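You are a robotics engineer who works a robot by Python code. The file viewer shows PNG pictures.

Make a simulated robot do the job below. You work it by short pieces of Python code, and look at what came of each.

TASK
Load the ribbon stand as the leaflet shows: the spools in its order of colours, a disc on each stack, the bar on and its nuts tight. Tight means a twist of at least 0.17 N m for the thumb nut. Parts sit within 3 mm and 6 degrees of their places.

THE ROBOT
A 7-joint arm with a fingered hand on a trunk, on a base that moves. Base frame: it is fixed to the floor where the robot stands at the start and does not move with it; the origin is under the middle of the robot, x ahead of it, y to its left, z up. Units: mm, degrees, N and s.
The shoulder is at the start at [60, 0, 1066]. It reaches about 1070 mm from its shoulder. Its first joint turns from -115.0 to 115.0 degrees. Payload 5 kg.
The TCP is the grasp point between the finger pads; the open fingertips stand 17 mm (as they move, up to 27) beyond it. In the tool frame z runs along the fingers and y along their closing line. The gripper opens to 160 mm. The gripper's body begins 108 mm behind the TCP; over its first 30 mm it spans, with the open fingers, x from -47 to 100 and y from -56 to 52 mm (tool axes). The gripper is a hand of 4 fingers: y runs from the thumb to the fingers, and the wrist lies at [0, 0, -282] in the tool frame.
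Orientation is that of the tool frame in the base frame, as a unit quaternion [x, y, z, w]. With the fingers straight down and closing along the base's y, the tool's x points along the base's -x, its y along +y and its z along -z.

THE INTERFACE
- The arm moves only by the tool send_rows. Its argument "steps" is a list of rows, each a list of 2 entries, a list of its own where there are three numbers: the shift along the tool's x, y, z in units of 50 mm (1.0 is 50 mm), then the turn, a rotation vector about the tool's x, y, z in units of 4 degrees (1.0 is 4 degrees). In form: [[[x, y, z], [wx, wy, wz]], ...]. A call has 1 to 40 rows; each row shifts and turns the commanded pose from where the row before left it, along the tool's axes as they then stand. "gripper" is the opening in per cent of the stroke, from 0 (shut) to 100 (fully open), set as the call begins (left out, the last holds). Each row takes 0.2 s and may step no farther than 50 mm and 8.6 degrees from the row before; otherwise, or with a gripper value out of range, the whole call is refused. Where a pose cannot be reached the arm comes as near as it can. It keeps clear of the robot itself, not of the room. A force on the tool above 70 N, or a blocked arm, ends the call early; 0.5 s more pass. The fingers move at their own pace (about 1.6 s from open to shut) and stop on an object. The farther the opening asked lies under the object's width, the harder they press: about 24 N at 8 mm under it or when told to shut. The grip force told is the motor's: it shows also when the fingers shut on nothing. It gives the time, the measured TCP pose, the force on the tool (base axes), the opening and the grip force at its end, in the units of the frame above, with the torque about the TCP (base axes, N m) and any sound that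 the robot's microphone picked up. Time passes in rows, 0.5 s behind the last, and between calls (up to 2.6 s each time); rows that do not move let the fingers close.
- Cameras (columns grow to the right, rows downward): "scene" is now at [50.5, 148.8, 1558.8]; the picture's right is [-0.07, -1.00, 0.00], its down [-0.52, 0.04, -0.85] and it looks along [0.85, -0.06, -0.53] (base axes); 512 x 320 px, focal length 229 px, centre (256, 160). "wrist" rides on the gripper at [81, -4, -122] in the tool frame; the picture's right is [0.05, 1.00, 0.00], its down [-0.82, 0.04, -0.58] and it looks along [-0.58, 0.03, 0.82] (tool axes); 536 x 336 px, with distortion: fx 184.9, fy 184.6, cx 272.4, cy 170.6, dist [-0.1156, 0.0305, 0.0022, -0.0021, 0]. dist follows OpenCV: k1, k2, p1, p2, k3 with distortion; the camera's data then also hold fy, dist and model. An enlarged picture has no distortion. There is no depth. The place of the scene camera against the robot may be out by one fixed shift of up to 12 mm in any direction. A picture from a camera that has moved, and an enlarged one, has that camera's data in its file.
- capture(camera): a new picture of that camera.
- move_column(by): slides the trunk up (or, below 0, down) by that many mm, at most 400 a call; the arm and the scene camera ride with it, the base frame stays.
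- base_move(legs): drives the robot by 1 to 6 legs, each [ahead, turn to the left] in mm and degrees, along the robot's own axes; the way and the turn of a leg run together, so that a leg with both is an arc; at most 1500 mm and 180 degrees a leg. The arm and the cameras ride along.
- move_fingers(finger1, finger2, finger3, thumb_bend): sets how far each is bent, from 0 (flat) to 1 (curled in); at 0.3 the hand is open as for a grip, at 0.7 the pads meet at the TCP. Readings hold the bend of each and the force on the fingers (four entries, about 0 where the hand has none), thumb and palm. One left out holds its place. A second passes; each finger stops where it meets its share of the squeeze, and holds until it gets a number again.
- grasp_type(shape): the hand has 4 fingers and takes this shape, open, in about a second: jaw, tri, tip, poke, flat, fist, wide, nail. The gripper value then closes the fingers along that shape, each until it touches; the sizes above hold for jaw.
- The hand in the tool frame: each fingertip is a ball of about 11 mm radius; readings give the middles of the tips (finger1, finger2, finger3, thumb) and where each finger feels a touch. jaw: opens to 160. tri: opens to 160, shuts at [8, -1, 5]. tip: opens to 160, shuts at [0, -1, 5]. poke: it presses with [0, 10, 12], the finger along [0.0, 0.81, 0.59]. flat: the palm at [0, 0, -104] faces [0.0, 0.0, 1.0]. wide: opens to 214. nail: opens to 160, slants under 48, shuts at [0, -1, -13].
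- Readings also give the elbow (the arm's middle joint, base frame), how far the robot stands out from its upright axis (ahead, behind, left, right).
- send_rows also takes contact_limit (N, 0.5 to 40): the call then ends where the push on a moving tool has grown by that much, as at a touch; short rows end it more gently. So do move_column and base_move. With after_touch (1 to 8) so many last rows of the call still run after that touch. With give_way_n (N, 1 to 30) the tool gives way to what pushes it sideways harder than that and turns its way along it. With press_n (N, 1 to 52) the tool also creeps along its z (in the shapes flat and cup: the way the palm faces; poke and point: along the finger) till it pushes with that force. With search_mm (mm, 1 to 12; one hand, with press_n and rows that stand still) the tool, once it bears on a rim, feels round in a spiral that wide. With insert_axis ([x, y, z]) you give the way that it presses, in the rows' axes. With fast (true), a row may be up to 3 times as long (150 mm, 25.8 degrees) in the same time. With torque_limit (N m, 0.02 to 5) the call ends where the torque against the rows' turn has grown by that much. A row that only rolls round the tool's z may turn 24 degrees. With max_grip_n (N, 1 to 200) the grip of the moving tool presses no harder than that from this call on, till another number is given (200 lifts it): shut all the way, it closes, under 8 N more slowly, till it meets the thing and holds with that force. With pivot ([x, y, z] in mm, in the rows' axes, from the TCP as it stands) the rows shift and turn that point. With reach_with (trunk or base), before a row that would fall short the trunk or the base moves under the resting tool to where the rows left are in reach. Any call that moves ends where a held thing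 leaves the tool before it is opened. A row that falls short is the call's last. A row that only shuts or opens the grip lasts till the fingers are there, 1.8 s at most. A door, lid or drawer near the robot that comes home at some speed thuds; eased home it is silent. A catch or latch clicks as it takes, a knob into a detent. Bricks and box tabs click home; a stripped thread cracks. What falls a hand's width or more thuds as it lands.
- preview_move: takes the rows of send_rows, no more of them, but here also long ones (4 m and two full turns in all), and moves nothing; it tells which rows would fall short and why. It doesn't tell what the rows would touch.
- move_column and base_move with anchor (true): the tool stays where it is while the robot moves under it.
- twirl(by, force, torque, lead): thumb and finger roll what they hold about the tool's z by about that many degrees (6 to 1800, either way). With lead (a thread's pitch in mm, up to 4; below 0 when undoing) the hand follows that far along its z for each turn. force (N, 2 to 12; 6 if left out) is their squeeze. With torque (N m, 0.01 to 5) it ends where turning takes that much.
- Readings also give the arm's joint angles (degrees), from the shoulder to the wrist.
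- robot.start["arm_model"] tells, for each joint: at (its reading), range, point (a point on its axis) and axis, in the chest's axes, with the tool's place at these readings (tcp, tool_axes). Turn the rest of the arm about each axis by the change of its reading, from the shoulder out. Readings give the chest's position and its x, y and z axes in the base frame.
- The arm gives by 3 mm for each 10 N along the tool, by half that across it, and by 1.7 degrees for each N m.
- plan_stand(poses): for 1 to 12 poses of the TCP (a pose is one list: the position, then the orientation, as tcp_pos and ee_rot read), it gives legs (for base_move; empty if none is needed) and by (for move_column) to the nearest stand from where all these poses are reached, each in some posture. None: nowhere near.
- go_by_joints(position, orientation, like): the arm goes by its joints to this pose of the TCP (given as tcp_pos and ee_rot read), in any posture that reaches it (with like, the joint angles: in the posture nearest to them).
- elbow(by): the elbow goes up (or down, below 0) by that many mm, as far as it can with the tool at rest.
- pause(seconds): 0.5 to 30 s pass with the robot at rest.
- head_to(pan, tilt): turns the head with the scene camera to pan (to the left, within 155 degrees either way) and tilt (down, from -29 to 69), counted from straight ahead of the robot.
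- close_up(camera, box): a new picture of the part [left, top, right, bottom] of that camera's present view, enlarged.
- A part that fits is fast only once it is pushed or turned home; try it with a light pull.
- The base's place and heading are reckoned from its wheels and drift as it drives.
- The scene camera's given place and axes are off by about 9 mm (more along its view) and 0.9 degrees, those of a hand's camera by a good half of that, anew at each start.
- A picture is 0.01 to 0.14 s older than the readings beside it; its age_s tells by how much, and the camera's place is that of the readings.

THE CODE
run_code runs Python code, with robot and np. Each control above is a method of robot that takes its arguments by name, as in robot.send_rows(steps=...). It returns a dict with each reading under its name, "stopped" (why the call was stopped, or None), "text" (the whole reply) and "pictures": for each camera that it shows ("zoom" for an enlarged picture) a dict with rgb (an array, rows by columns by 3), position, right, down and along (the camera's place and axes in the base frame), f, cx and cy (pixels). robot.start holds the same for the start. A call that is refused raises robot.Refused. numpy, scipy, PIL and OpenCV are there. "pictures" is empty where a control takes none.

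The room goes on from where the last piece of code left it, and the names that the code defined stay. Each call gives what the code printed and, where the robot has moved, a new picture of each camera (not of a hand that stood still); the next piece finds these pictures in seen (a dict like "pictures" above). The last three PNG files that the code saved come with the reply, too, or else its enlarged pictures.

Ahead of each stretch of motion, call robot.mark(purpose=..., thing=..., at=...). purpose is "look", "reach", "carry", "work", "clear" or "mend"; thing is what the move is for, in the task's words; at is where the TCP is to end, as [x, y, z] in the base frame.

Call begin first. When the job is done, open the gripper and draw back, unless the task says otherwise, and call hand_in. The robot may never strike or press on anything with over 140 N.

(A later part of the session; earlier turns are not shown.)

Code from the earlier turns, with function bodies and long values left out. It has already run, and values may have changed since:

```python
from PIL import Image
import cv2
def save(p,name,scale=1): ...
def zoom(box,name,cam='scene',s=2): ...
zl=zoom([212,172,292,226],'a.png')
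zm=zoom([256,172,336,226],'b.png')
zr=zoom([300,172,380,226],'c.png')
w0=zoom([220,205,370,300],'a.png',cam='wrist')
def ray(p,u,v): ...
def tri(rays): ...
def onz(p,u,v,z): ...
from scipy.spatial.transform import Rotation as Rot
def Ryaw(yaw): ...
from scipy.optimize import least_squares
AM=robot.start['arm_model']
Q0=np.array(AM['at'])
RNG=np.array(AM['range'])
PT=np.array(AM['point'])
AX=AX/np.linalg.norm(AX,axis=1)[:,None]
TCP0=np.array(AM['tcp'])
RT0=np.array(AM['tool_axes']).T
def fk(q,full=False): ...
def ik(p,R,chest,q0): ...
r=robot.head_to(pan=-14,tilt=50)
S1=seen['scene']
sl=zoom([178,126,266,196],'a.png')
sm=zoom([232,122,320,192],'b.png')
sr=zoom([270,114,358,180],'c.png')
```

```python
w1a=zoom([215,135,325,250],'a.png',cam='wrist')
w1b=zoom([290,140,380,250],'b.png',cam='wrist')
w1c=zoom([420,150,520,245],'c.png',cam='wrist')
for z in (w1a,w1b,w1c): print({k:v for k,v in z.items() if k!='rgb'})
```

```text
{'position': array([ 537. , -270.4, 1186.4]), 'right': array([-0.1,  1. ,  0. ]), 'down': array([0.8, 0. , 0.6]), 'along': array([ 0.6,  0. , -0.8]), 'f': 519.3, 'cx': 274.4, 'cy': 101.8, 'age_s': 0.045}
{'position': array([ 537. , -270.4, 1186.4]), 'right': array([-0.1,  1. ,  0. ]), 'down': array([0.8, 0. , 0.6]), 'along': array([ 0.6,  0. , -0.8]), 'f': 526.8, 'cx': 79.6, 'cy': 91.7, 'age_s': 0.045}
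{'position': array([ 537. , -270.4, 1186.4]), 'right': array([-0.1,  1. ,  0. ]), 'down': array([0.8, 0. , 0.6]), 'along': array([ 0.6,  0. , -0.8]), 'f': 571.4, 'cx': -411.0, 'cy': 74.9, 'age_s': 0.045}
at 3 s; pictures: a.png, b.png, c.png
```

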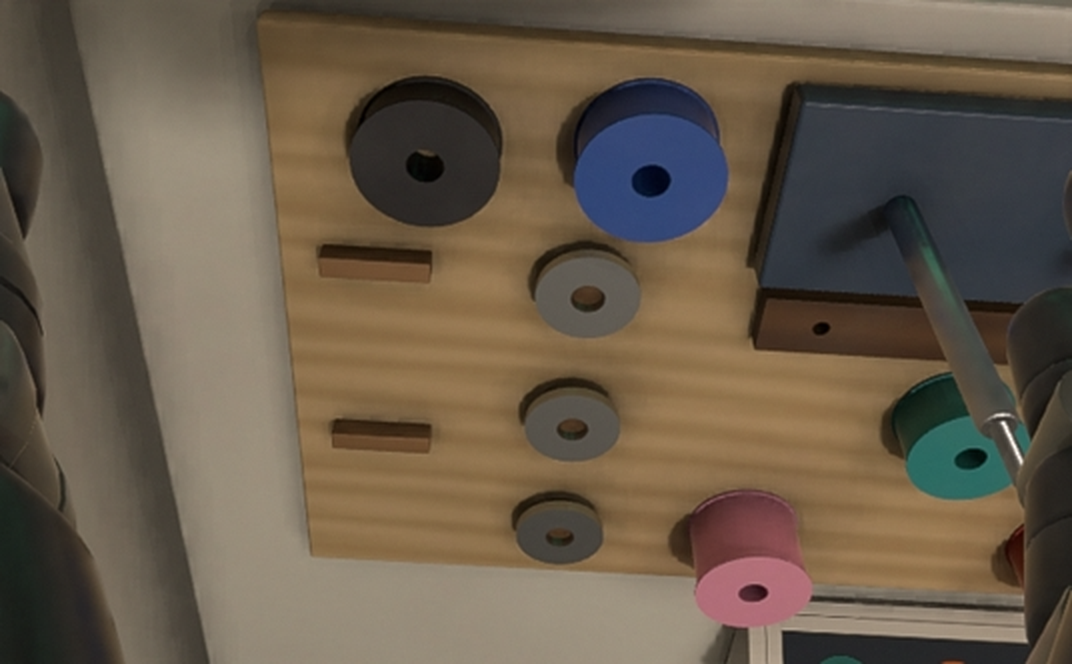

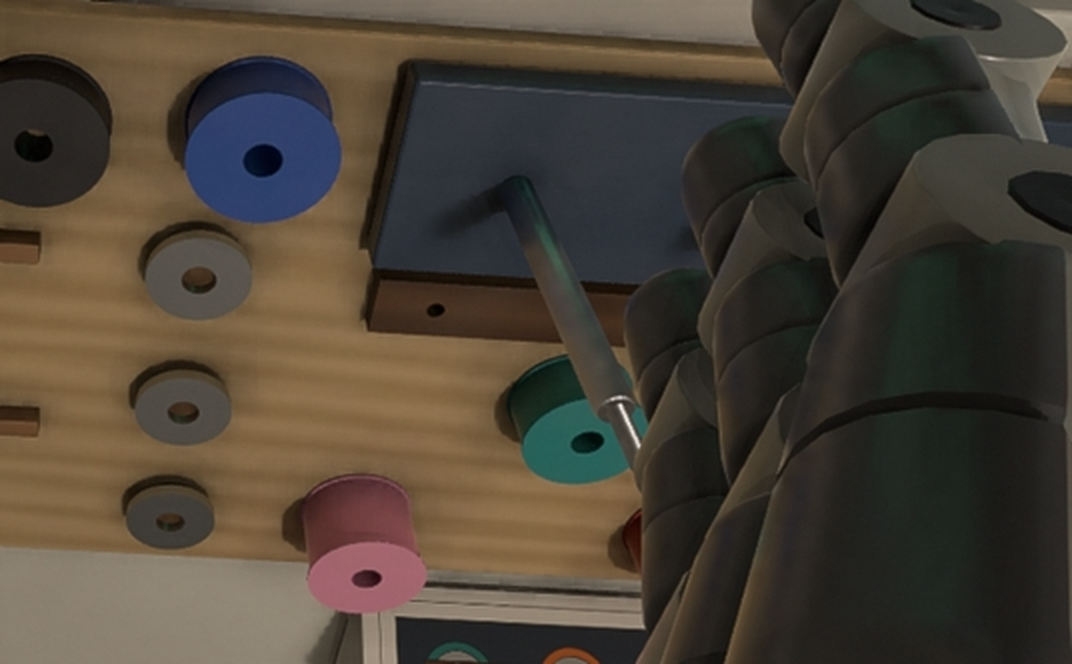

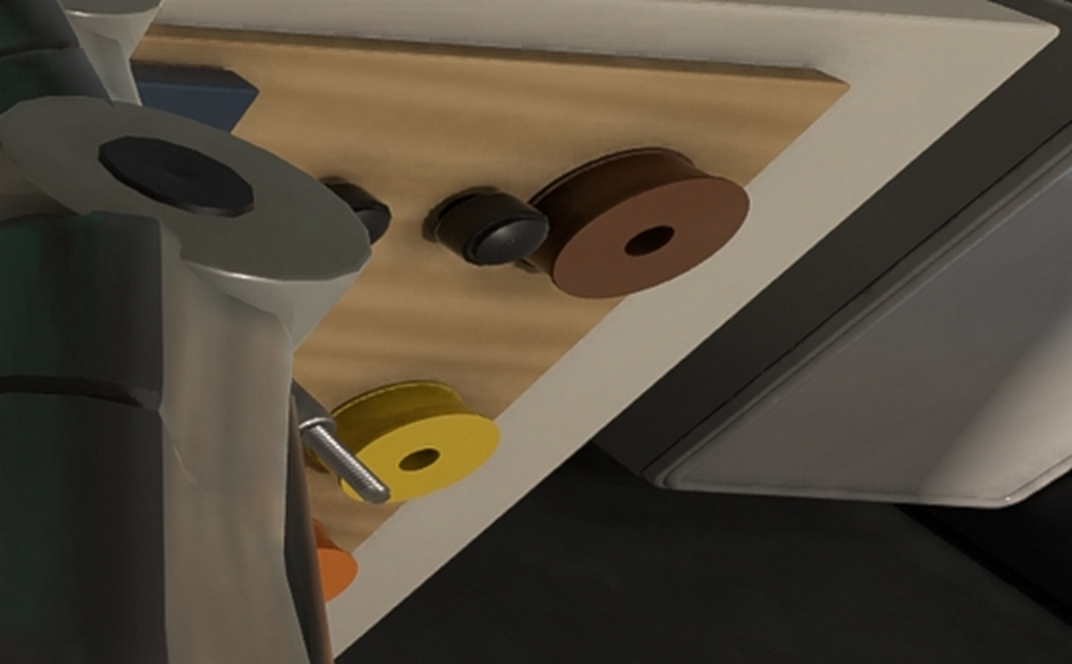

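```python
from scipy.ndimage import map_coordinates, gaussian_filter
from PIL import ImageDraw
np.set_printoptions(precision=2,suppress=True,linewidth=150)
def camR(p):
    M=np.array([p['right'],p['down'],p['along']],float).T
    U,_,V=np.linalg.svd(M); return U@V
CAL={'scene':np.zeros(6),'wrist':np.zeros(6)}   # shift (camera axes), rotvec deg (camera axes)
def pose(p,cam,cal=None):
    c=CAL[cam] if cal is None else cal
    R=camR(p); o=np.array(p['position'],float)+R@c[:3]; R=R@Rot.from_rotvec(np.radians(c[3:])).as_matrix()
    if 'fix' in p: 
        o=o+p['fix'][:3]; R=Rot.from_rotvec(np.radians(p['fix'][3:])).as_matrix()@R
    return o,R
def proj(p,cam,X):
    o,R=pose(p,cam); c=(np.atleast_2d(X)-o)@R
    x=c[:,0]/c[:,2];y=c[:,1]/c[:,2]
    if p.get('dist') is not None:
        k1,k2,p1,p2,k3=p['dist'];r2=x*x+y*y;d=1+k1*r2+k2*r2*r2
        x,y=x*d+2*p1*x*y+p2*(r2+2*x*x),y*d+p1*(r2+2*y*y)+2*p2*x*y
    return np.c_[p['cx']+p['f']*x,p['cy']+p.get('fy',p['f'])*y]
def nrm(p,u,v):
    if p.get('dist') is not None:
        return cv2.undistortPoints(np.array([[[u,v]]],float),np.array([[p['f'],0,p['cx']],[0,p['fy'],p['cy']],[0,0,1]]),np.array(p['dist'],float))[0,0]
    return np.array([(u-p['cx'])/p['f'],(v-p['cy'])/p['f']])
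def cray(p,cam,u,v):
    o,R=pose(p,cam); d=R@np.r_[nrm(p,u,v),1]; return o,d/np.linalg.norm(d)
def conz(p,cam,u,v,z):
    o,d=cray(p,cam,u,v); return o+d*(z-o[2])/d[2]
def fitcirc(p,cam,C,radii,win=(7,4,2.5),arc=None,axes=None,free_r=True):
    img=gaussian_filter(np.asarray(p['rgb'],float),(0.8,0.8,0)); img=np.sqrt(img+4)
    C=np.array(C,float); radii=list(radii); H,W=img.shape[:2]
    e1,e2=(np.array([1.,0,0]),np.array([0,1.,0])) if axes is None else axes
    th=np.linspace(0,2*np.pi,72,endpoint=False)
    def ring(C,r,t): return C+r*(np.outer(np.cos(t),e1)+np.outer(np.sin(t),e2))
    for w in win:
        data=[]
        for i,r in enumerate(radii):
            t=th if (arc is None or arc[i] is None) else th[arc[i](th)]
            P=proj(p,cam,ring(C,r,t));T=proj(p,cam,ring(C,r,t+0.01))-P
            N=np.c_[T[:,1],-T[:,0]];N/=np.linalg.norm(N,axis=1)[:,None]
            s=np.arange(-w,w+.01,0.25)
            Q=P[:,None,:]+s[None,:,None]*N[:,None,:]
            val=np.stack([map_coordinates(img[...,c],[Q[...,1]-.5,Q[...,0]-.5],order=3 if False else 1,mode='nearest') for c in range(3)],-1)
            g=np.linalg.norm(np.gradient(gaussian_filter(val,(0,2,0),mode='nearest'),axis=1),axis=2)
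            k=g.argmax(1); ok=(k>0)&(k<len(s)-1)&(P[:,0]>3)&(P[:,0]<W-3)&(P[:,1]>3)&(P[:,1]<H-3)
            kk=np.clip(k,1,len(s)-2);ii=np.arange(len(k));a,b,c=g[ii,kk-1],g[ii,kk],g[ii,kk+1]
            off=s[kk]+0.25*0.5*(a-c)/(a-2*b+c-1e-9)
            ok&=b>0.15*np.median(b)+0.01
            data.append((t[ok],(P+off[:,None]*N)[ok],N[ok]))
        def f(x):
            c=C+x[0]*e1+x[1]*e2
            return np.concatenate([((proj(p,cam,ring(c,radii[i]+(x[2+i] if free_r else 0),d[0]))-d[1])*d[2]).sum(1) if len(d[0]) else np.zeros(0) for i,d in enumerate(data)]+[1e-3*x])
        sol=least_squares(f,np.zeros(2+len(radii)),loss='cauchy',f_scale=0.5)
        C=C+sol.x[0]*e1+sol.x[1]*e2; radii=[r+(sol.x[2+i] if free_r else 0) for i,r in enumerate(radii)]
    res=sol.fun[:-len(sol.x)]
    return dict(C=C,r=np.array(radii),uv=proj(p,cam,C)[0],inl=float((np.abs(res)<0.8).sum()/(72*len(radii))),med=float(np.median(np.abs(res))) if len(res) else 9,pts=np.concatenate([d[1] for d in data]),rings=[proj(p,cam,ring(C,r,th)) for r in radii])
def tile(items,name,cols=4,size=250):
    rows=(len(items)+cols-1)//cols; out=Image.new('RGB',(cols*size,rows*size))
    for n,(p,fit,label) in enumerate(items):
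        allp=np.concatenate(fit['rings']);c=(allp.min(0)+allp.max(0))/2;h=max((allp.max(0)-allp.min(0)).max()*0.65,12)
        im=Image.fromarray(np.asarray(p['rgb']).astype(np.uint8)).transform((size,size),Image.EXTENT,(c[0]-h,c[1]-h,c[0]+h,c[1]+h),Image.BICUBIC)
        d=ImageDraw.Draw(im);k=size/(2*h)
        for rg in fit['rings']:
            for q in rg[::2]: x,y=(q-c+h)*k; d.ellipse([x-.7,y-.7,x+.7,y+.7],fill=(0,255,255))
        d.text((3,3),label,fill=(255,255,0)); out.paste(im,((n%cols)*size,(n//cols)*size))
    out.save(name)
# seeds: name -> (picture, cam, view id, u2, v2)
H={'orange':903,'yellow':903,'brown':904,'grey':904,'green':903,'white':911,'red':920,'purple':920,'teal':908,'pink':920,'blue':909,'black':902,'d1':898,'d2':898,'d3':898}
seeds=[('S0','scene',zl,{'orange':(223,134),'yellow':(210,267),'brown':(189,479),'grey':(452,110),'green':(448,222),'white':(621,236),'red':(800,75),'purple':(797,182)}),
('S0','scene',zm,{'teal':(508,220)}),('S0','scene',zr,{'black':(707,439),'blue':(494,442),'d1':(468,341),'d2':(402,214),'d3':(345,101),'pink':(141,61)}),
('W0','wrist',w0,{'black':(256,201),'blue':(438,219),'d1':(391,277),'d2':(380,360),'d3':(371,433),'pink':(538,489),'teal':(719,392)}),
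('S1','scene',sl,{'orange':(240,157),'yellow':(248,301),'brown':(262,526),'grey':(454,105),'green':(467,225),'white':(630,223),'red':(774,37),'purple':(786,152)}),
('S1','scene',sr,{'teal':(136,286),'pink':(263,98),'blue':(625,462),'d1':(587,352),'d2':(515,225),'d3':(451,110)}),
('W1','wrist',w1a,{'black':(425,166),'blue':(651,180),'d1':(588,298),'d2':(572,428),'d3':(560,536),'pink':(753,593),'teal':(970,459)}),
('W1','wrist',w1c,{'brown':(649,241),'yellow':(419,460)})]
OBS=[];VIEWS={};items=[]
for vid,cam,p,dd in seeds:
    VIEWS[vid]=dict(cam=cam,p={k:v for k,v in p.items() if k!='rgb'},station=int(vid[1]))
    for k,(u,v) in dd.items():
        C=conz(p,cam,u/2,v/2,H[k]); rr=[18.5,6.3] if k[0]=='d' else [24,6]
        ft=fitcirc(p,cam,C,rr,win=(4,3,2))
        print(vid,k,ft['C'],ft['r'],round(ft['inl'],2),round(ft['med'],2),(ft['uv']*2-[u,v]))
        items.append((p,ft,vid+k)); OBS.append(dict(v=vid,pt=k,n=nrm(p,*ft['uv']),sig=0.3/p['f']))
tile(items,'a.png',cols=8,size=150)
```

```text
S0 orange [911.81 221.23 903.  ] [25.56  6.18] 1.0 0.1 [0.34 0.89]
S0 yellow [831.49 223.24 903.  ] [25.67  6.26] 1.0 0.08 [0.23 1.02]
S0 brown [722.06 225.9  904.  ] [25.58  6.25] 0.98 0.1 [0.24 0.38]
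S0 grey [919.79 130.62 904.  ] [25.64  6.23] 0.96 0.1 [0.4  0.92]
S0 green [851.04 134.67 903.  ] [25.62  6.25] 0.97 0.12 [0.36 1.48]
S0 white [829.18  71.23 911.  ] [25.8   6.31] 1.0 0.07 [0.38 0.65]
S0 red [912.02  -7.42 920.  ] [25.71  6.17] 0.97 0.1 [0.86 0.63]
S0 purple [844.81   3.56 920.  ] [25.9   6.28] 0.9 0.16 [0.83 1.05]
S0 teal [830.75 -82.62 908.  ] [25.69  6.42] 0.78 0.21 [0.71 1.7 ]
S0 black [ 705.35 -304.74  902.  ] [25.86  6.28] 0.97 0.09 [0.47 1.59]
S0 blue [ 702.25 -227.68  909.  ] [25.9   6.32] 0.99 0.13 [0.44 1.07]
S0 d1 [ 763.96 -243.76  898.  ] [20.04  6.38] 0.96 0.09 [-0.15  1.  ]
S0 d2 [ 835.34 -245.31  898.  ] [20.14  6.36] 0.97 0.11 [1.13 1.43]
S0 d3 [ 906.93 -246.94  898.  ] [19.9   6.28] 0.97 0.11 [0.61 1.56]
S0 pink [ 910.5  -161.17  920.  ] [25.76  6.35] 0.99 0.09 [-0.1  0.9]
W0 black [ 702.07 -298.83  902.  ] [24.61  5.72] 0.99 0.12 [0.12 1.23]
W0 blue [ 700.04 -225.78  909.  ] [24.82  5.78] 0.99 0.09 [0.84 1.31]
W0 d1 [ 759.32 -241.05  898.  ] [19.23  5.79] 0.9 0.14 [0.25 1.32]
W0 d2 [ 828.47 -241.86  898.  ] [18.96  5.59] 0.88 0.14 [0.71 2.16]
W0 d3 [ 897.25 -242.81  898.  ] [18.92  5.23] 0.9 0.14 [0.37 1.18]
W0 pink [ 902.72 -160.    920.  ] [25.11  5.76] 0.96 0.08 [0.81 1.27]
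W0 teal [828.46 -84.27 908.  ] [25.19  5.67] 0.85 0.14 [-0.1   0.59]
S1 orange [920.69 223.21 903.  ] [25.38  6.18] 0.99 0.09 [-0.01  1.07]
S1 yellow [840.82 225.11 903.  ] [25.52  6.23] 1.0 0.07 [0.75 0.66]
S1 brown [732.16 227.55 904.  ] [25.45  6.22] 0.98 0.1 [0.38 0.24]
S1 grey [928.89 133.01 904.  ] [25.47  6.2 ] 0.96 0.08 [0.53 1.  ]
S1 green [860.2  136.94 903.  ] [25.45  6.22] 0.99 0.1 [0.46 0.8 ]
S1 white [838.48  73.74 911.  ] [25.65  6.29] 1.0 0.07 [0.71 0.15]
S1 red [920.18  -4.36 920.  ] [25.63  6.19] 0.86 0.1 [1.17 1.21]
S1 purple [853.22   6.42 920.  ] [25.74  6.21] 0.98 0.1 [0.69 0.28]
S1 teal [839.1  -79.38 908.  ] [25.56  6.29] 0.97 0.11 [0.09 0.8 ]
S1 pink [ 918.38 -157.38  920.  ] [25.68  6.33] 1.0 0.07 [0.4  0.62]
S1 blue [ 711.16 -224.25  909.  ] [25.82  6.3 ] 0.99 0.09 [0.16 0.99]
S1 d1 [ 773.03 -240.07  898.  ] [20.02  6.38] 0.96 0.09 [0.06 0.88]
S1 d2 [ 844.16 -241.43  898.  ] [20.    6.34] 0.96 0.08 [1.05 0.79]
S1 d3 [ 915.25 -242.76  898.  ] [19.94  6.3 ] 0.95 0.09 [0.77 0.85]
W1 black [ 724.95 -300.51  902.  ] [24.61  5.97] 0.9 0.1 [-0.03  0.43]
W1 blue [ 722.23 -227.17  909.  ] [24.8   6.01] 0.99 0.08 [-0.06  1.16]
W1 d1 [ 782.23 -242.68  898.  ] [19.23  6.11] 0.98 0.08 [-0.08  1.  ]
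W1 d2 [ 851.   -243.74  898.  ] [19.27  6.1 ] 0.97 0.07 [0.49 1.42]
W1 d3 [ 919.93 -244.77  898.  ] [19.13  5.94] 0.94 0.11 [-0.2   1.45]
W1 pink [ 924.34 -161.87  920.  ] [25.06  5.94] 0.98 0.09 [0.21 0.35]
W1 teal [848.96 -85.45 908.  ] [24.88  5.97] 0.88 0.17 [ 0.52 -0.06]
W1 brown [747.64 214.95 904.  ] [25.41  6.1 ] 0.97 0.19 [ 0.09 -0.02]
W1 yellow [855.72 215.22 903.  ] [25.33  6.12] 0.96 0.13 [-0.01  0.05]
at 3 s; pictures: a.png
```

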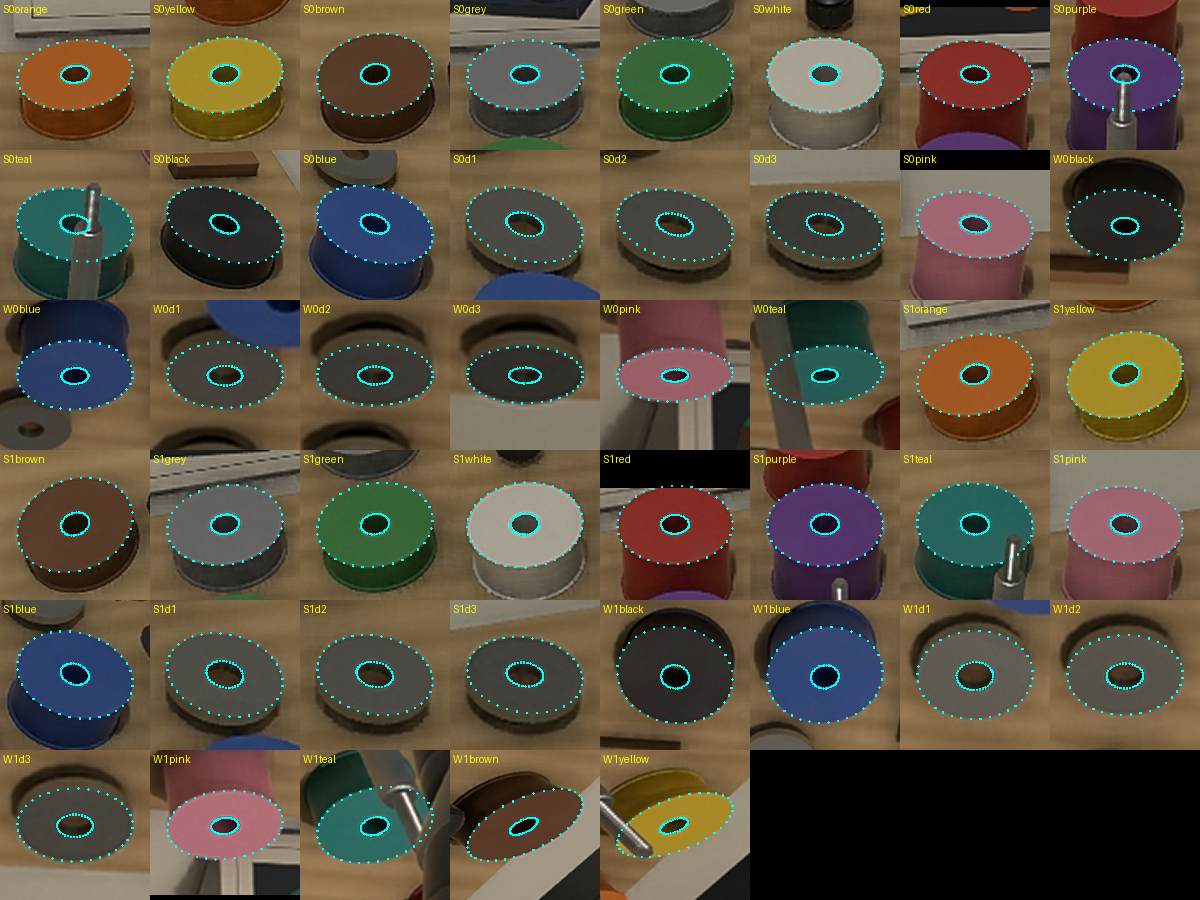

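```python
def addobs(vid,p,k,u,v,sig=0.8,s=2): OBS.append(dict(v=vid,pt=k,n=nrm(p,u/s,v/s),sig=sig/p['f']))
for vid,p,dd in [('S0',zm,{'pLs':(273,237),'pMs':(526,227),'pRs':(778,217),'pLb':(263,469),'pMb':(502,460),'pRb':(740,451),'barR':(725,339),'pLt':(275,186),'pMt':(532,177),'pRt':(787,167),'bBL':(129,397),'bBR':(829,370),'barBL':(208,335)}),
 ('S1',sm,{'pLs':(311,293),'pMs':(543,252),'pRs':(770,212),'pLb':(315,476),'pMb':(525,436),'pRb':(730,399),'barR':(705,284),'barM':(512,319),'pLt':(310,254),'pMt':(547,214),'pRt':(777,175),'bBL':(186,418),'bBR':(797,309),'barBL':(248,341)}),
 ('W0',w0,{'pRt':(708,543),'pRs':(694,478),'pRb':(646,228),'pMb':(833,237),'barR':(588,294),'barM':(762,303)}),
 ('W1',w1a,{'pRs':(1001,421),'pRb':(901,209),'barR':(821,328),'bBR':(759,289)}),('W1',w1c,{'pLt':(378,494),'pLs':(316,425)}),
 ('S0',zr,{'matFR':(915,564),'matBR':(590,58)}),('W0',w0,{'matFR':(122,93),'matBR':(153,437)}),('S1',sr,{'matFR':(990,520),'matBR':(662,32)}),('W1',w1a,{'matFR':(258,22),'matBR':(312,556)})]:
    for k,(u,v) in dd.items(): addobs(vid,p,k,u,v+0.5,sig=1.0)
PTS={}
def bundle(verbose=True,extra=None):
    names=sorted({o['pt'] for o in OBS}); vids=list(VIEWS)
    for k in names:
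        if k not in PTS:
            rs=[]
            for o in OBS:
                if o['pt']==k:
                    V=VIEWS[o['v']];oo,R=pose(V['p'],V['cam']);d=R@np.r_[o['n'],1];rs.append((oo,d/np.linalg.norm(d)))
            PTS[k]=tri(rs)[0]
    ni={k:i for i,k in enumerate(names)};vi={k:i for i,k in enumerate(vids)}
    O0=np.array([VIEWS[v]['p']['position'] for v in vids],float);R0=np.array([camR(VIEWS[v]['p']) for v in vids]);isw=np.array([VIEWS[v]['cam']=='wrist' for v in vids]);st0=np.array([VIEWS[v]['station']==0 for v in vids])
    ov=np.array([vi[o['v']] for o in OBS]);op=np.array([ni[o['pt']] for o in OBS]);on=np.array([o['n'] for o in OBS]);osg=np.array([o['sig'] for o in OBS])
    nv=len(vids)
    def unpack(x): return x[:6],x[6:12],x[12:15],x[15:18],x[18:18+6*nv].reshape(-1,6),x[18+6*nv:].reshape(-1,3)
    def poses(cs,cw,st,sh,vn):
        c=np.where(isw[:,None],cw,cs)
        o=O0+np.einsum('vij,vj->vi',R0,c[:,:3])+vn[:,:3]+np.where(isw[:,None],0,sh)
        R=Rot.from_rotvec(np.radians(vn[:,3:])).as_matrix()@R0@Rot.from_rotvec(np.radians(c[:,3:])).as_matrix()
        Rs=Rot.from_euler('z',st[2],degrees=True).as_matrix()
        o[st0]=o[st0]@Rs.T+[st[0],st[1],0];R[st0]=Rs@R[st0]
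        return o,R
    def f(x):
        cs,cw,st,sh,vn,P=unpack(x);o,R=poses(cs,cw,st,sh,vn)
        c=np.einsum('nji,nj->ni',R[ov],P[op]-o[ov])
        e=(c[:,:2]/c[:,2:]-on)/osg[:,None]; a=np.linalg.norm(e,axis=1,keepdims=True); e=e/np.sqrt(np.sqrt(1+a*a/4))
        res=[e.ravel(),cs/[6,6,9,.6,.6,.6],cw/[3,3,4,.35,.35,.35],st/[15,10,1],sh/6,(vn/[.5,.5,.5,.08,.08,.08]).ravel()]
        g=lambda k:P[ni[k]]
        for s in 'LMR':
            res+=[(g('p'+s+'s')-g('p'+s+'b'))[:2]/0.3,(g('p'+s+'t')-g('p'+s+'s'))[:2]/0.15]
        for t in 'stb': res+=[np.array([g('pL'+t)[2]-g('pM'+t)[2],g('pR'+t)[2]-g('pM'+t)[2]])/0.2,(g('pL'+t)+g('pR'+t)-2*g('pM'+t))/0.2]
        for a,b in [('d1','d2'),('d2','d3'),('red','purple'),('red','pink'),('matFR','matBR'),('barR','barM'),('barR','barBL'),('bBL','bBR'),('bBL','pMb')]: res.append([(g(a)[2]-g(b)[2])/0.2])
        if extra: res+=extra(g,cs,cw)
        return np.concatenate(res)
    x0=np.r_[CAL['scene'],CAL['wrist'],np.zeros(6+6*nv),np.array([PTS[k] for k in names]).ravel()]
    s=least_squares(f,x0,x_scale='jac',max_nfev=30)
    cs,cw,st,sh,vn,P=unpack(s.x)
    sd=np.sqrt(np.diag(np.linalg.pinv(s.jac.T@s.jac)));sds=unpack(sd)
    CAL['scene']=cs.copy();CAL['wrist']=cw.copy();CAL['shift']=sh.copy()
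    for k in names: PTS[k]=P[ni[k]].copy()
    for v in vids: VIEWS[v]['fix']=vn[vi[v]]+np.r_[(0,0,0) if VIEWS[v]['cam']=='wrist' else sh,0,0,0]
    e=s.fun[:2*len(OBS)].reshape(-1,2)
    print('cost',round(s.cost,1),'n',len(OBS),'scene',cs,sh,'wrist',cw,'+-',sds[1],'st',st)
    print('bad',[(o['v'],o['pt'],x.round(1)) for o,x in zip(OBS,e) if np.linalg.norm(x)>2.5])
    if verbose:
        for k in names: print(k,PTS[k].round(1),sds[5][ni[k]].round(1))
        for v in vids: print(v,vn[vi[v]])
bundle()
```

```text
cost 17.2 n 92 scene [-0.87  1.14 -1.21  0.24 -0.69  0.32] [2.54 1.41 1.19] wrist [-0.33 -0.7  -0.23  0.16 -0.67 -0.24] +- [2.91 2.76 3.83 0.15 0.18 0.2 ] st [ 2.46  0.41 -0.13]
bad []
bBL [793.6  78.3 874.3] [5.4 4.6 5.9]
bBR [ 788.7 -179.4  874.3] [5.2 3.2 5.9]
barBL [832.7  44.7 867.3] [5.8 4.4 6. ]
barM [817.2 -64.6 867.3] [5.6 3.7 6. ]
barR [ 815.6 -149.3  867.3] [5.5 3.3 6. ]
black [ 740.7 -308.3  875.1] [4.8 3.3 5.9]
blue [ 737.1 -228.4  883.2] [4.7 3.1 5.8]
brown [762.7 244.1 876.3] [5.3 6.2 6. ]
d1 [ 803.  -245.5  870.4] [5.3 3.2 5.9]
d2 [ 877.8 -246.9  870.4] [6.1 3.4 5.9]
d3 [ 952.7 -248.4  870.4] [7.  3.5 6. ]
green [897.3 149.  875.9] [6.8 5.4 6.2]
grey [971.4 145.1 875.7] [7.7 5.4 6.3]
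matBR [ 996.3 -373.7  854.8] [7.8 4.2 6.2]
matFR [ 697.  -367.3  854.8] [4.5 3.7 6.2]
orange [961.8 240.3 876.3] [7.7 6.3 6.3]
pLb [753.1  34.8 874.4] [4.9 4.2 5.9]
pLs [753.   34.8 979.9] [4.9 4.2 4.9]
pLt [ 753.1   34.8 1000.6] [4.9 4.2 4.7]
pMb [751.4 -49.9 874.4] [4.8 3.6 5.9]
pMs [751.4 -50.  979.9] [4.8 3.6 4.9]
pMt [ 751.4  -50.  1000.6] [4.8 3.6 4.7]
pRb [ 749.7 -134.7  874.4] [4.8 3.2 5.9]
pRs [ 749.7 -134.7  979.8] [4.8 3.2 4.9]
pRt [ 749.7 -134.7 1000.7] [4.8 3.2 4.7]
pink [ 954.4 -158.7  895.6] [6.9 3.5 5.7]
purple [887.1  12.  895.6] [6.2 4.2 5.7]
red [957.6   0.9 895.6] [7.  4.2 5.7]
teal [871.2 -77.3 883.5] [6.  3.6 5.8]
white [874.2  82.3 883.8] [6.5 4.7 6.1]
yellow [877.1 241.9 876.2] [6.4 6.3 6. ]
S0 [ 0.04 -0.01 -0.07  0.03  0.    0.02]
W0 [-0.04  0.01  0.23  0.01 -0.02 -0.01]
S1 [-0.03  0.02  0.08 -0.03 -0.   -0.  ]
W1 [ 0.02 -0.02 -0.24 -0.05  0.03  0.  ]
at 3 s; pictures: none, as the robot has not moved
```

```python
robot.mark(purpose='reach',thing='purple spool',at=[887,12,895])
ST=robot.grasp_type(shape='tip'); print(ST['text'])
z=zoom([310,70,410,180],'a.png')
# leaflet corners from the two head views
for n,(a,b) in {'TL':((125,64),(166.5,60.5)),'TR':((881,43),(273,49))}.items(): pass
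l1=zoom([160,40,290,140],'b.png')
```

```text
clock: 4.1
tcp_pos: [618.8, -266.5, 1064.3]
ee_rot: [-0.001, 1.0, -0.001, 0.0]
wrist_force: [0.1, 0.7, 0.2]
wrist_torque: [0.0, -0.01, -0.01]
gripper_width: 160.2
gripper_force: 0.0
shape: tip
bend: [0.03, 0.3, 0.03, 0.28]
finger forces: [0.1, 0.0, 0.1, 0.1, 0.0, 0.1]
fingertips: [[29.7, 122.5, -13.3], [0.2, 90.3, 6.8], [-30.4, 123.4, -13.2], [0.0, -92.9, 3.4]]
joint angles: [32.3, -0.9, -8.1, 112.5, -23.2, 80.9, -153.5]
elbow: [325.9, -23.5, 1453.0]
trunk travel left (down, up): [-675.0, 315.0]
robot x, y, heading: [239.7, 1.4, -0.0]
stands out: [439.0, 302.0, 345.0, 377.0]
chest position: [243.0, 0.9, 1065.9]
chest axes: [[1.0, 0.0025, 0.0], [-0.0025, 1.0, 0.0], [0.0, 0.0, 1.0]]
head pan, tilt: [-14.1, 49.9]
at 4 s; pictures: scene, wrist, a.png, b.png
```

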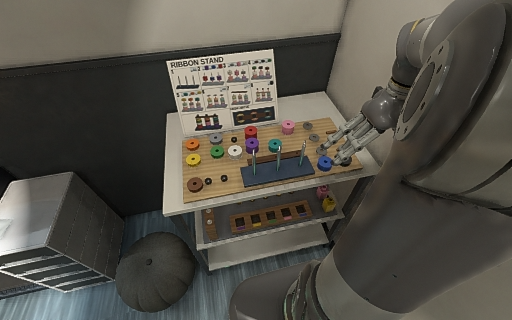

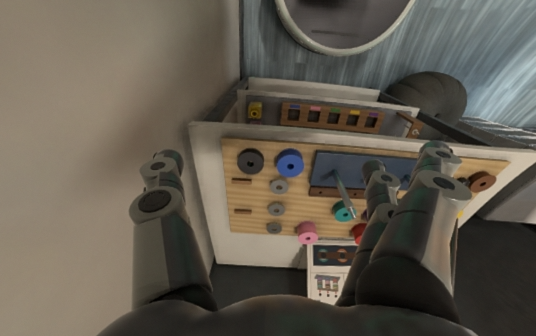

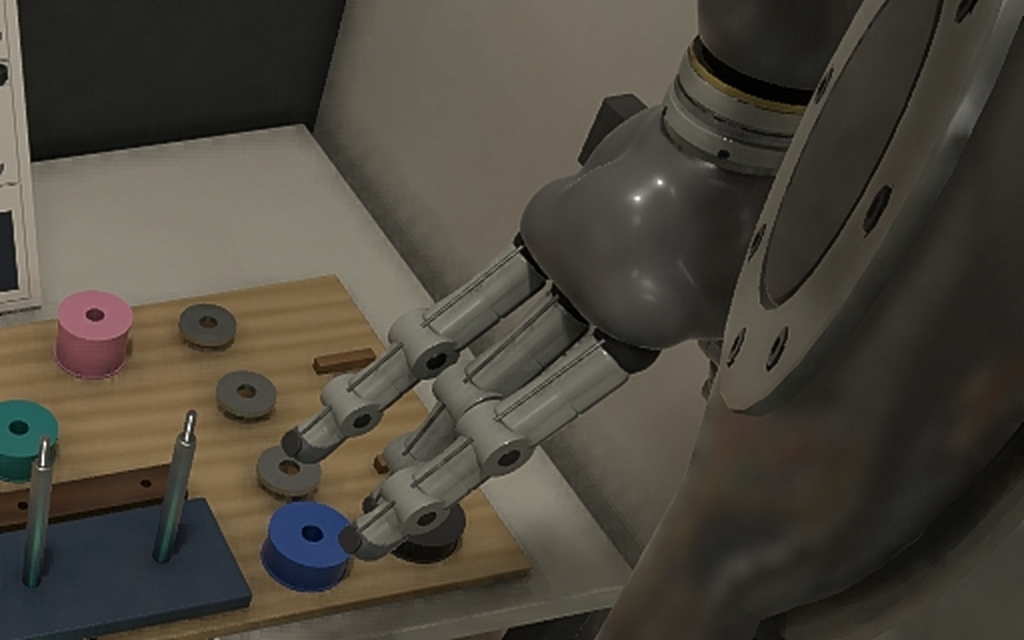

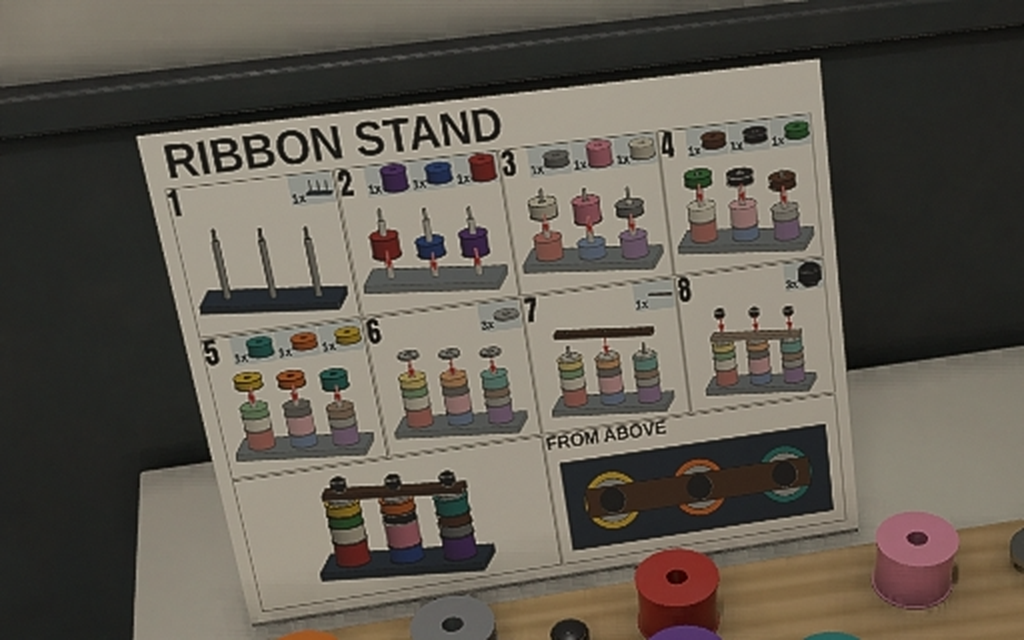

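```python
pl0=dict(VIEWS['S0']['p'],f=1079.2,cx=232.5,cy=211.8)
for k,(a,b) in {'lTL':((125,64),(137,135)),'lTR':((881,43),(820,59)),'lBL':((145,606),(252,624)),'lBR':((893,581),(858,528))}.items():
    addobs('S0',pl0,k,*a,sig=1.);addobs('S1',l1,k,*b,sig=1.)
for k,(a,b) in {'nut1':((321,467),(386,494)),'nut2':((479,460),(531,467)),'nut3':((627,138),(623,116))}.items():
    addobs('S0',zl,k,*a,sig=1.5);addobs('S1',sl,k,*b,sig=1.5)
addobs('W1',w1c,'nut1',509,236,sig=2)
bundle(False)
for k in ['lTL','lTR','lBL','lBR','nut1','nut2','nut3']: print(k,PTS[k])
def Rtool(st): return Rot.from_quat(st['ee_rot']).as_matrix()
def camtool():
    p=robot.start['pictures']['wrist'];Rt=Rtool(robot.start)
    return Rt.T@(np.array(p['position'])-robot.start['tcp_pos']),Rt.T@camR(p)
print(camtool())
Rt=Rtool(ST);W=seen['wrist'];print(Rt.T@(np.array(W['position'])-ST['tcp_pos']),Rt.T@camR(W))
wa=zoom([340,120,500,300],'a.png',cam='wrist'); wb=zoom([100,130,240,310],'b.png',cam='wrist')
```

```text
cost 18.1 n 107 scene [-0.9   1.17 -1.34  0.25 -0.69  0.32] [2.55 1.43 1.2 ] wrist [-0.34 -0.7  -0.24  0.16 -0.68 -0.24] +- [2.91 2.76 3.83 0.15 0.18 0.2 ] st [ 2.4   0.35 -0.12]
bad []
lTL [1193.33  273.15 1106.11]
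lTR [1173.89 -147.82 1110.27]
lBL [1029.79  274.24  852.86]
lBR [1029.38 -145.1   845.85]
nut1 [765.86 197.72 875.44]
nut2 [766.99 141.99 873.76]
nut3 [943.73  73.93 878.34]
(array([  80.1,   -4. , -121. ]), array([[ 0.05, -0.81, -0.58],
       [ 1.  ,  0.04,  0.03],
       [ 0.  , -0.58,  0.82]]))
[  81.71   -3.98 -122.09] [[ 0.05 -0.82 -0.58]
 [ 1.    0.04  0.03]
 [-0.   -0.58  0.82]]
at 4 s; pictures: a.png, b.png
```

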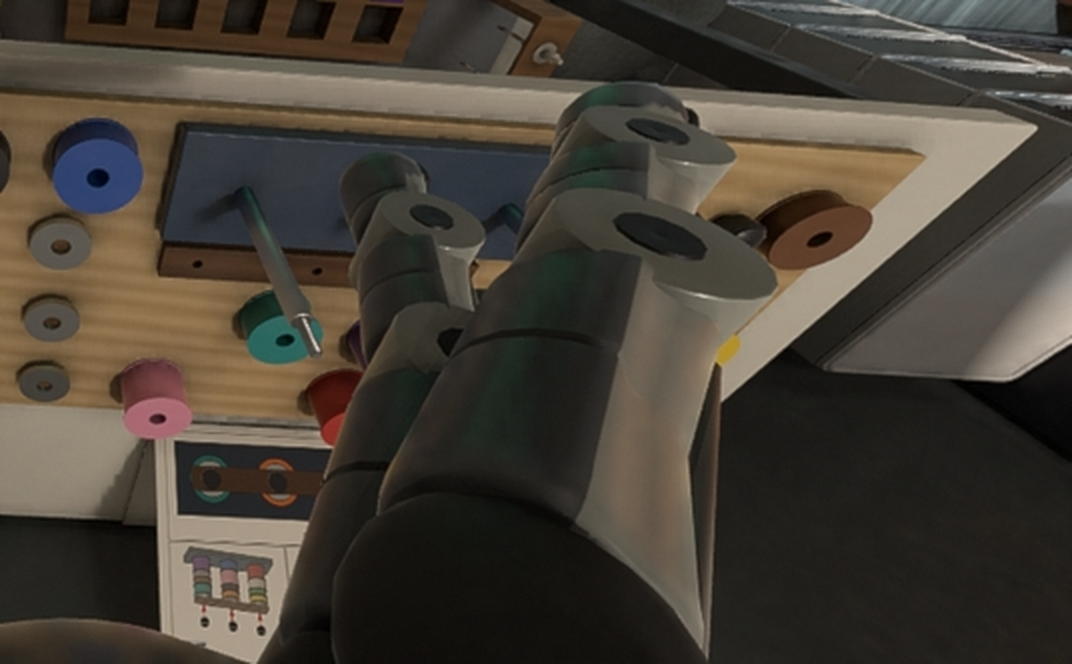

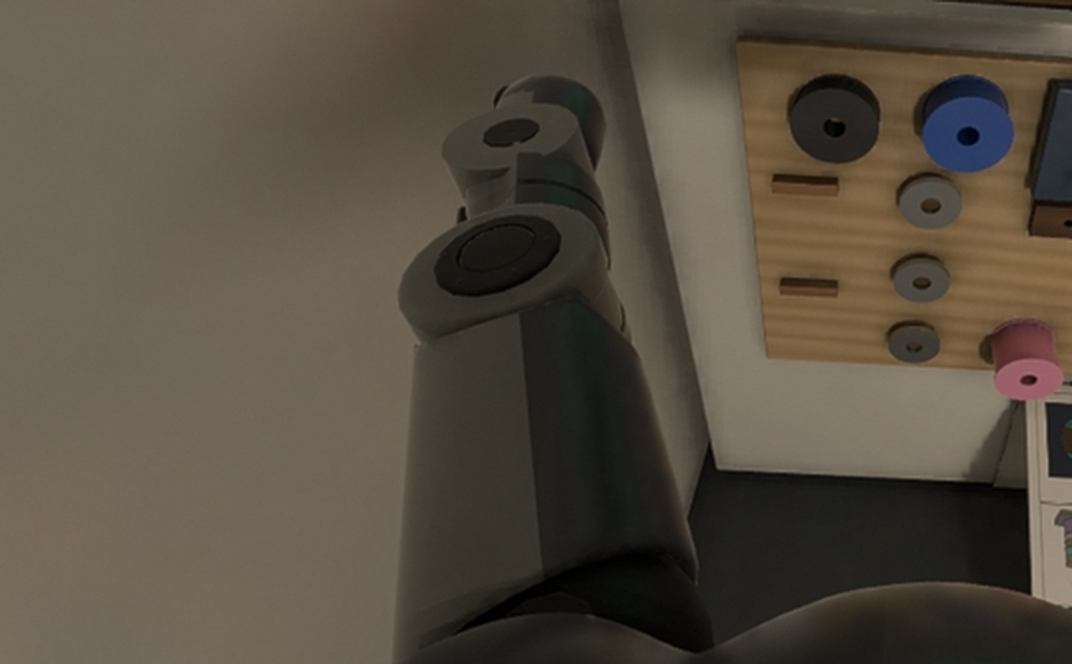

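```python
def toolray(p,st,u,v):
    o,d=cray(p,'wrist',u,v);Rt=Rtool(st);return Rt.T@(o-st['tcp_pos']),Rt.T@d
def onx(p,st,u,v,x):
    o,d=toolray(p,st,u/2,v/2);return o+d*(x-o[0])/d[0]
print('f1 dip',onx(wa,ST,657,131,42),'pip',onx(wa,ST,660,236,43),'rim',onx(wa,ST,778,285,43),onx(wa,ST,735,157,42))
print('f2 dip',onx(wa,ST,429,215,12),'pip',onx(wa,ST,458,343,13),'tip',onx(wa,ST,383,193,0))
print('th dip',onx(wb,ST,511,132,12),'pip',onx(wb,ST,497,255,14),'rim',onx(wb,ST,398,295,14),'tip',onx(wb,ST,551,125,0))
print('th base',onx(wb,ST,560,640,0),'f1 base',onx(wa,ST,520,610,30))
```

```text
f1 dip [ 42.    89.51 -41.72] pip [ 43.    66.01 -69.19] rim [ 43.    71.91 -76.58] [ 42.    94.89 -48.61]
f2 dip [ 12.    76.97 -24.02] pip [ 13.    62.84 -58.63] tip [ 0.   83.76  1.1 ]
th dip [ 12.   -79.98 -21.57] pip [ 14.   -62.92 -56.47] rim [ 14.   -71.89 -64.68] tip [  0.   -85.46  -0.89]
th base [  0.   -37.85 -98.57] f1 base [  30.     35.81 -101.5 ]
at 4 s; pictures: none, as the robot has not moved
```

```python
def chain(ty,tz,base=(38,-104),L=(55,39,28)):
    def pts(x):
        a=np.radians([x[0],x[0]-x[1],x[0]-2*x[1]]);return np.array(base)+np.r_[[[0,0]],np.cumsum(np.c_[np.sin(a),np.cos(a)]*np.array(L)[:,None],0)]
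    s=least_squares(lambda x:pts(x)[-1]-[ty,tz],[25,15],bounds=([-60,0],[90,60]));P=pts(s.x);P[-1]=[ty,tz];return P
TIPZ=[(0,5.5),(20,10),(40,13),(60,15),(100,15),(160,6)]
_hc={}
def hand(op):
    op=round(op)
    if op in _hc: return _hc[op]
    S=[]
    def add(x,P,sg):
        for i in range(3):
            for t in np.linspace(0,1,7): 
                q=P[i]*(1-t)+P[i+1]*t;S.append([x,sg*q[0],q[1],[14,12.5,12][i] if not(i==2 and t>.6) else 11])
    tz=np.interp(op,*zip(*TIPZ))
    add(0,chain(op/2+10,tz),1);add(0,chain(op/2+12,tz-2),-1)
    for x in (-30,30): add(x,chain(123,-13),1)
    for x in np.arange(-35,36,10):
        for y in np.arange(-44,41,10): S.append([x,y,-116,12])
    for x in np.arange(45,90,10):
        for y in (-16,-4,8): S.append([x,y,-120,12])
    _hc[op]=np.array(S);return _hc[op]
MAT=857.
SP=['red','purple','blue','white','pink','grey','green','black','brown','yellow','orange','teal']
def scene0():
    O={}
    for k in SP: O[k]=('cyl',PTS[k][:2].copy(),27.,MAT,PTS[k][2])
    for k in ['d1','d2','d3']: O[k]=('cyl',PTS[k][:2].copy(),21.,MAT,PTS[k][2])
    for k in ['nut1','nut2','nut3']: O[k]=('cyl',PTS[k][:2].copy(),12.,MAT,MAT+22)
    for s in 'LMR': O['pin'+s]=('cyl',PTS['p'+s+'b'][:2].copy(),6.,MAT,PTS['p'+s+'t'][2]+2)
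    ang=np.arctan2(*(PTS['pLb']-PTS['pRb'])[[0,1]])
    O['base']=('box',PTS['pMb'][:2].copy(),(41,130),MAT,PTS['pMb'][2],-ang)
    O['bar']=('box',PTS['barM'][:2].copy(),(14.5,110),MAT,PTS['barM'][2],-ang)
    for i,(u,v) in enumerate([(376,269),(381,441)]):
        c=conz(w1a,'wrist',u/2,v/2,MAT+8);O['rest%d'%i]=('box',c[:2],(5,21),MAT,MAT+8,-ang)
    return O
def sdist(o,P):
    if o[0]=='cyl': dr=np.linalg.norm(P[:,:2]-o[1],axis=1)-o[2]
    else:
        c,s=np.cos(o[5]),np.sin(o[5]);q=np.abs((P[:,:2]-o[1])@np.array([[c,-s],[s,c]]))-o[2];dr=np.linalg.norm(np.maximum(q,0),axis=1)+np.minimum(q.max(1),0)
    dz=P[:,2]-o[4]
    return np.hypot(np.maximum(dr,0),np.maximum(dz,0))+np.minimum(np.maximum(dr,dz),0)
def clearance(p,R,op,skip=(),O=None,S=None):
    O=O or OBJ;S=hand(op) if S is None else S;P=S[:,:3]@R.T+p;out={}
    for k,o in O.items():
        if k not in skip: out[k]=(sdist(o,P)-S[:,3]).min()
    n=np.array([-255,0,154.]);n/=np.linalg.norm(n);m=(P[:,1]>-165)&(P[:,1]<295)
    if m.any(): out['leaflet']=((P[m]-[1028,0,850])@n-S[m,3]).min()
    out['wall']=(P[:,1]+450-S[:,3]).min()
    k=min(out,key=out.get);return round(out[k],1),k
OBJ=scene0()
for k in ['purple','red','blue','white','pink','grey','green','black','brown','yellow','orange','teal']:
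    c=PTS[k];zb=max(MAT+13,c[2]-12)
    print(k,[(y,)+clearance(np.array([c[0],c[1],zb+14]),Ryaw(y).as_matrix(),66,skip=[k]) for y in range(15,-200,-15)])
```

```text
purple [(15, np.float64(-9.2), 'white'), (0, np.float64(-7.8), 'white'), (-15, np.float64(-0.8), 'white'), (-30, np.float64(9.6), 'white'), (-45, np.float64(17.5), 'bar'), (-60, np.float64(6.7), 'red'), (-75, np.float64(-4.7), 'red'), (-90, np.float64(-11.6), 'red'), (-105, np.float64(-11.6), 'red'), (-120, np.float64(-6.7), 'red'), (-135, np.float64(4.4), 'red'), (-150, np.float64(-5.2), 'white'), (-165, np.float64(-10.2), 'white'), (-180, np.float64(-9.4), 'white'), (-195, np.float64(-1.6), 'white')]
red [(15, np.float64(8.9), 'nut3'), (0, np.float64(10.4), 'nut3'), (-15, np.float64(17.5), 'nut3'), (-30, np.float64(5.6), 'leaflet'), (-45, np.float64(-12.2), 'leaflet'), (-60, np.float64(-23.6), 'leaflet'), (-75, np.float64(-27.9), 'leaflet'), (-90, np.float64(-24.8), 'leaflet'), (-105, np.float64(-27.9), 'leaflet'), (-120, np.float64(-23.6), 'leaflet'), (-135, np.float64(-12.2), 'leaflet'), (-150, np.float64(5.6), 'leaflet'), (-165, np.float64(5.4), 'pink'), (-180, np.float64(9.1), 'nut3'), (-195, np.float64(5.2), 'pink')]
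blue [(15, np.float64(-11.9), 'pinR'), (0, np.float64(-6.6), 'base'), (-15, np.float64(-5.3), 'base'), (-30, np.float64(-12.4), 'pinR'), (-45, np.float64(5.4), 'base'), (-60, np.float64(14.1), 'base'), (-75, np.float64(5.3), 'd1'), (-90, np.float64(-7.4), 'pinR'), (-105, np.float64(-7.6), 'pinR'), (-120, np.float64(-3.0), 'd1'), (-135, np.float64(5.9), 'base'), (-150, np.float64(-2.0), 'base'), (-165, np.float64(-6.6), 'base'), (-180, np.float64(-8.0), 'base'), (-195, np.float64(-7.0), 'base')]
white [(15, np.float64(-17.4), 'purple'), (0, np.float64(-16.5), 'purple'), (-15, np.float64(-11.5), 'green'), (-30, np.float64(-9.7), 'green'), (-45, np.float64(-1.7), 'green'), (-60, np.float64(4.9), 'bar'), (-75, np.float64(8.3), 'nut3'), (-90, np.float64(1.0), 'nut3'), (-105, np.float64(-2.8), 'red'), (-120, np.float64(-7.8), 'red'), (-135, np.float64(-7.0), 'red'), (-150, np.float64(-9.7), 'purple'), (-165, np.float64(-15.5), 'purple'), (-180, np.float64(-14.4), 'purple'), (-195, np.float64(-12.1), 'green')]
pink [(15, np.float64(5.4), 'red'), (0, np.float64(12.7), 'red'), (-15, np.float64(5.2), 'red'), (-30, np.float64(8.4), 'leaflet'), (-45, np.float64(-9.4), 'leaflet'), (-60, np.float64(-20.8), 'leaflet'), (-75, np.float64(-25.1), 'leaflet'), (-90, np.float64(-22.1), 'leaflet'), (-105, np.float64(-25.1), 'leaflet'), (-120, np.float64(32.3), 'teal'), (-135, np.float64(29.7), 'teal'), (-150, np.float64(27.3), 'd3'), (-165, np.float64(20.3), 'd3'), (-180, np.float64(17.4), 'd3'), (-195, np.float64(19.6), 'd3')]
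grey [(15, np.float64(10.4), 'orange'), (0, np.float64(10.9), 'orange'), (-15, np.float64(4.0), 'nut3'), (-30, np.float64(-13.2), 'leaflet'), (-45, np.float64(-31.0), 'leaflet'), (-60, np.float64(-42.4), 'leaflet'), (-75, np.float64(-46.7), 'leaflet'), (-90, np.float64(-43.6), 'leaflet'), (-105, np.float64(-46.7), 'leaflet'), (-120, np.float64(-42.4), 'leaflet'), (-135, np.float64(-31.0), 'leaflet'), (-150, np.float64(-13.2), 'leaflet'), (-165, np.float64(-9.5), 'red'), (-180, np.float64(-9.5), 'red'), (-195, np.float64(-9.5), 'red')]
green [(15, np.float64(1.4), 'white'), (0, np.float64(-10.6), 'white'), (-15, np.float64(-15.1), 'white'), (-30, np.float64(-13.2), 'white'), (-45, np.float64(-5.4), 'white'), (-60, np.float64(5.5), 'grey'), (-75, np.float64(-3.8), 'grey'), (-90, np.float64(-8.2), 'grey'), (-105, np.float64(-6.4), 'grey'), (-120, np.float64(1.5), 'grey'), (-135, np.float64(2.4), 'red'), (-150, np.float64(-1.4), 'red'), (-165, np.float64(-9.5), 'purple'), (-180, np.float64(-9.5), 'purple'), (-195, np.float64(-13.4), 'white')]
black [(15, np.float64(-3.8), 'blue'), (0, np.float64(-6.0), 'blue'), (-15, np.float64(-1.4), 'blue'), (-30, np.float64(8.5), 'blue'), (-45, np.float64(11.7), 'd1'), (-60, np.float64(14.7), 'd1'), (-75, np.float64(5.1), 'rest0'), (-90, np.float64(-1.1), 'rest0'), (-105, np.float64(0.1), 'rest0'), (-120, np.float64(4.0), 'rest0'), (-135, np.float64(10.5), 'rest0'), (-150, np.float64(3.4), 'blue'), (-165, np.float64(-6.0), 'blue'), (-180, np.float64(-8.8), 'blue'), (-195, np.float64(-3.3), 'blue')]
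brown [(15, np.float64(-13.9), 'nut1'), (0, np.float64(-19.0), 'nut1'), (-15, np.float64(-8.0), 'nut1'), (-30, np.float64(3.6), 'nut1'), (-45, np.float64(14.8), 'nut1'), (-60, np.float64(12.8), 'yellow'), (-75, np.float64(9.9), 'yellow'), (-90, np.float64(10.0), 'yellow'), (-105, np.float64(9.9), 'yellow'), (-120, np.float64(11.0), 'yellow'), (-135, np.float64(8.7), 'nut1'), (-150, np.float64(-2.4), 'nut1'), (-165, np.float64(-13.8), 'nut1'), (-180, np.float64(-18.4), 'nut1'), (-195, np.float64(-8.0), 'nut1')]
yellow [(15, np.float64(7.8), 'green'), (0, np.float64(9.9), 'green'), (-15, np.float64(17.6), 'green'), (-30, np.float64(28.9), 'green'), (-45, np.float64(23.7), 'orange'), (-60, np.float64(12.4), 'orange'), (-75, np.float64(3.8), 'orange'), (-90, np.float64(0.3), 'orange'), (-105, np.float64(2.9), 'orange'), (-120, np.float64(10.3), 'grey'), (-135, np.float64(10.6), 'grey'), (-150, np.float64(10.3), 'grey'), (-165, np.float64(3.8), 'white'), (-180, np.float64(10.6), 'green'), (-195, np.float64(3.6), 'white')]
orange [(15, np.float64(9.5), 'grey'), (0, np.float64(8.8), 'grey'), (-15, np.float64(14.3), 'grey'), (-30, np.float64(23.6), 'green'), (-45, np.float64(-3.6), 'leaflet'), (-60, np.float64(-34.1), 'leaflet'), (-75, np.float64(-38.5), 'leaflet'), (-90, np.float64(-35.4), 'leaflet'), (-105, np.float64(-38.5), 'leaflet'), (-120, np.float64(-34.1), 'leaflet'), (-135, np.float64(-22.7), 'leaflet'), (-150, np.float64(-5.0), 'leaflet'), (-165, np.float64(10.9), 'grey'), (-180, np.float64(11.0), 'grey'), (-195, np.float64(10.1), 'green')]
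teal [(15, np.float64(2.0), 'purple'), (0, np.float64(-1.9), 'purple'), (-15, np.float64(0.6), 'purple'), (-30, np.float64(-8.1), 'red'), (-45, np.float64(-8.1), 'red'), (-60, np.float64(-8.1), 'red'), (-75, np.float64(-6.8), 'red'), (-90, np.float64(-5.9), 'bar'), (-105, np.float64(-5.9), 'bar'), (-120, np.float64(-8.1), 'pink'), (-135, np.float64(-7.2), 'pink'), (-150, np.float64(-8.1), 'pink'), (-165, np.float64(-0.6), 'pink'), (-180, np.float64(-1.5), 'purple'), (-195, np.float64(-3.0), 'purple')]
at 4 s; pictures: none, as the robot has not moved
```

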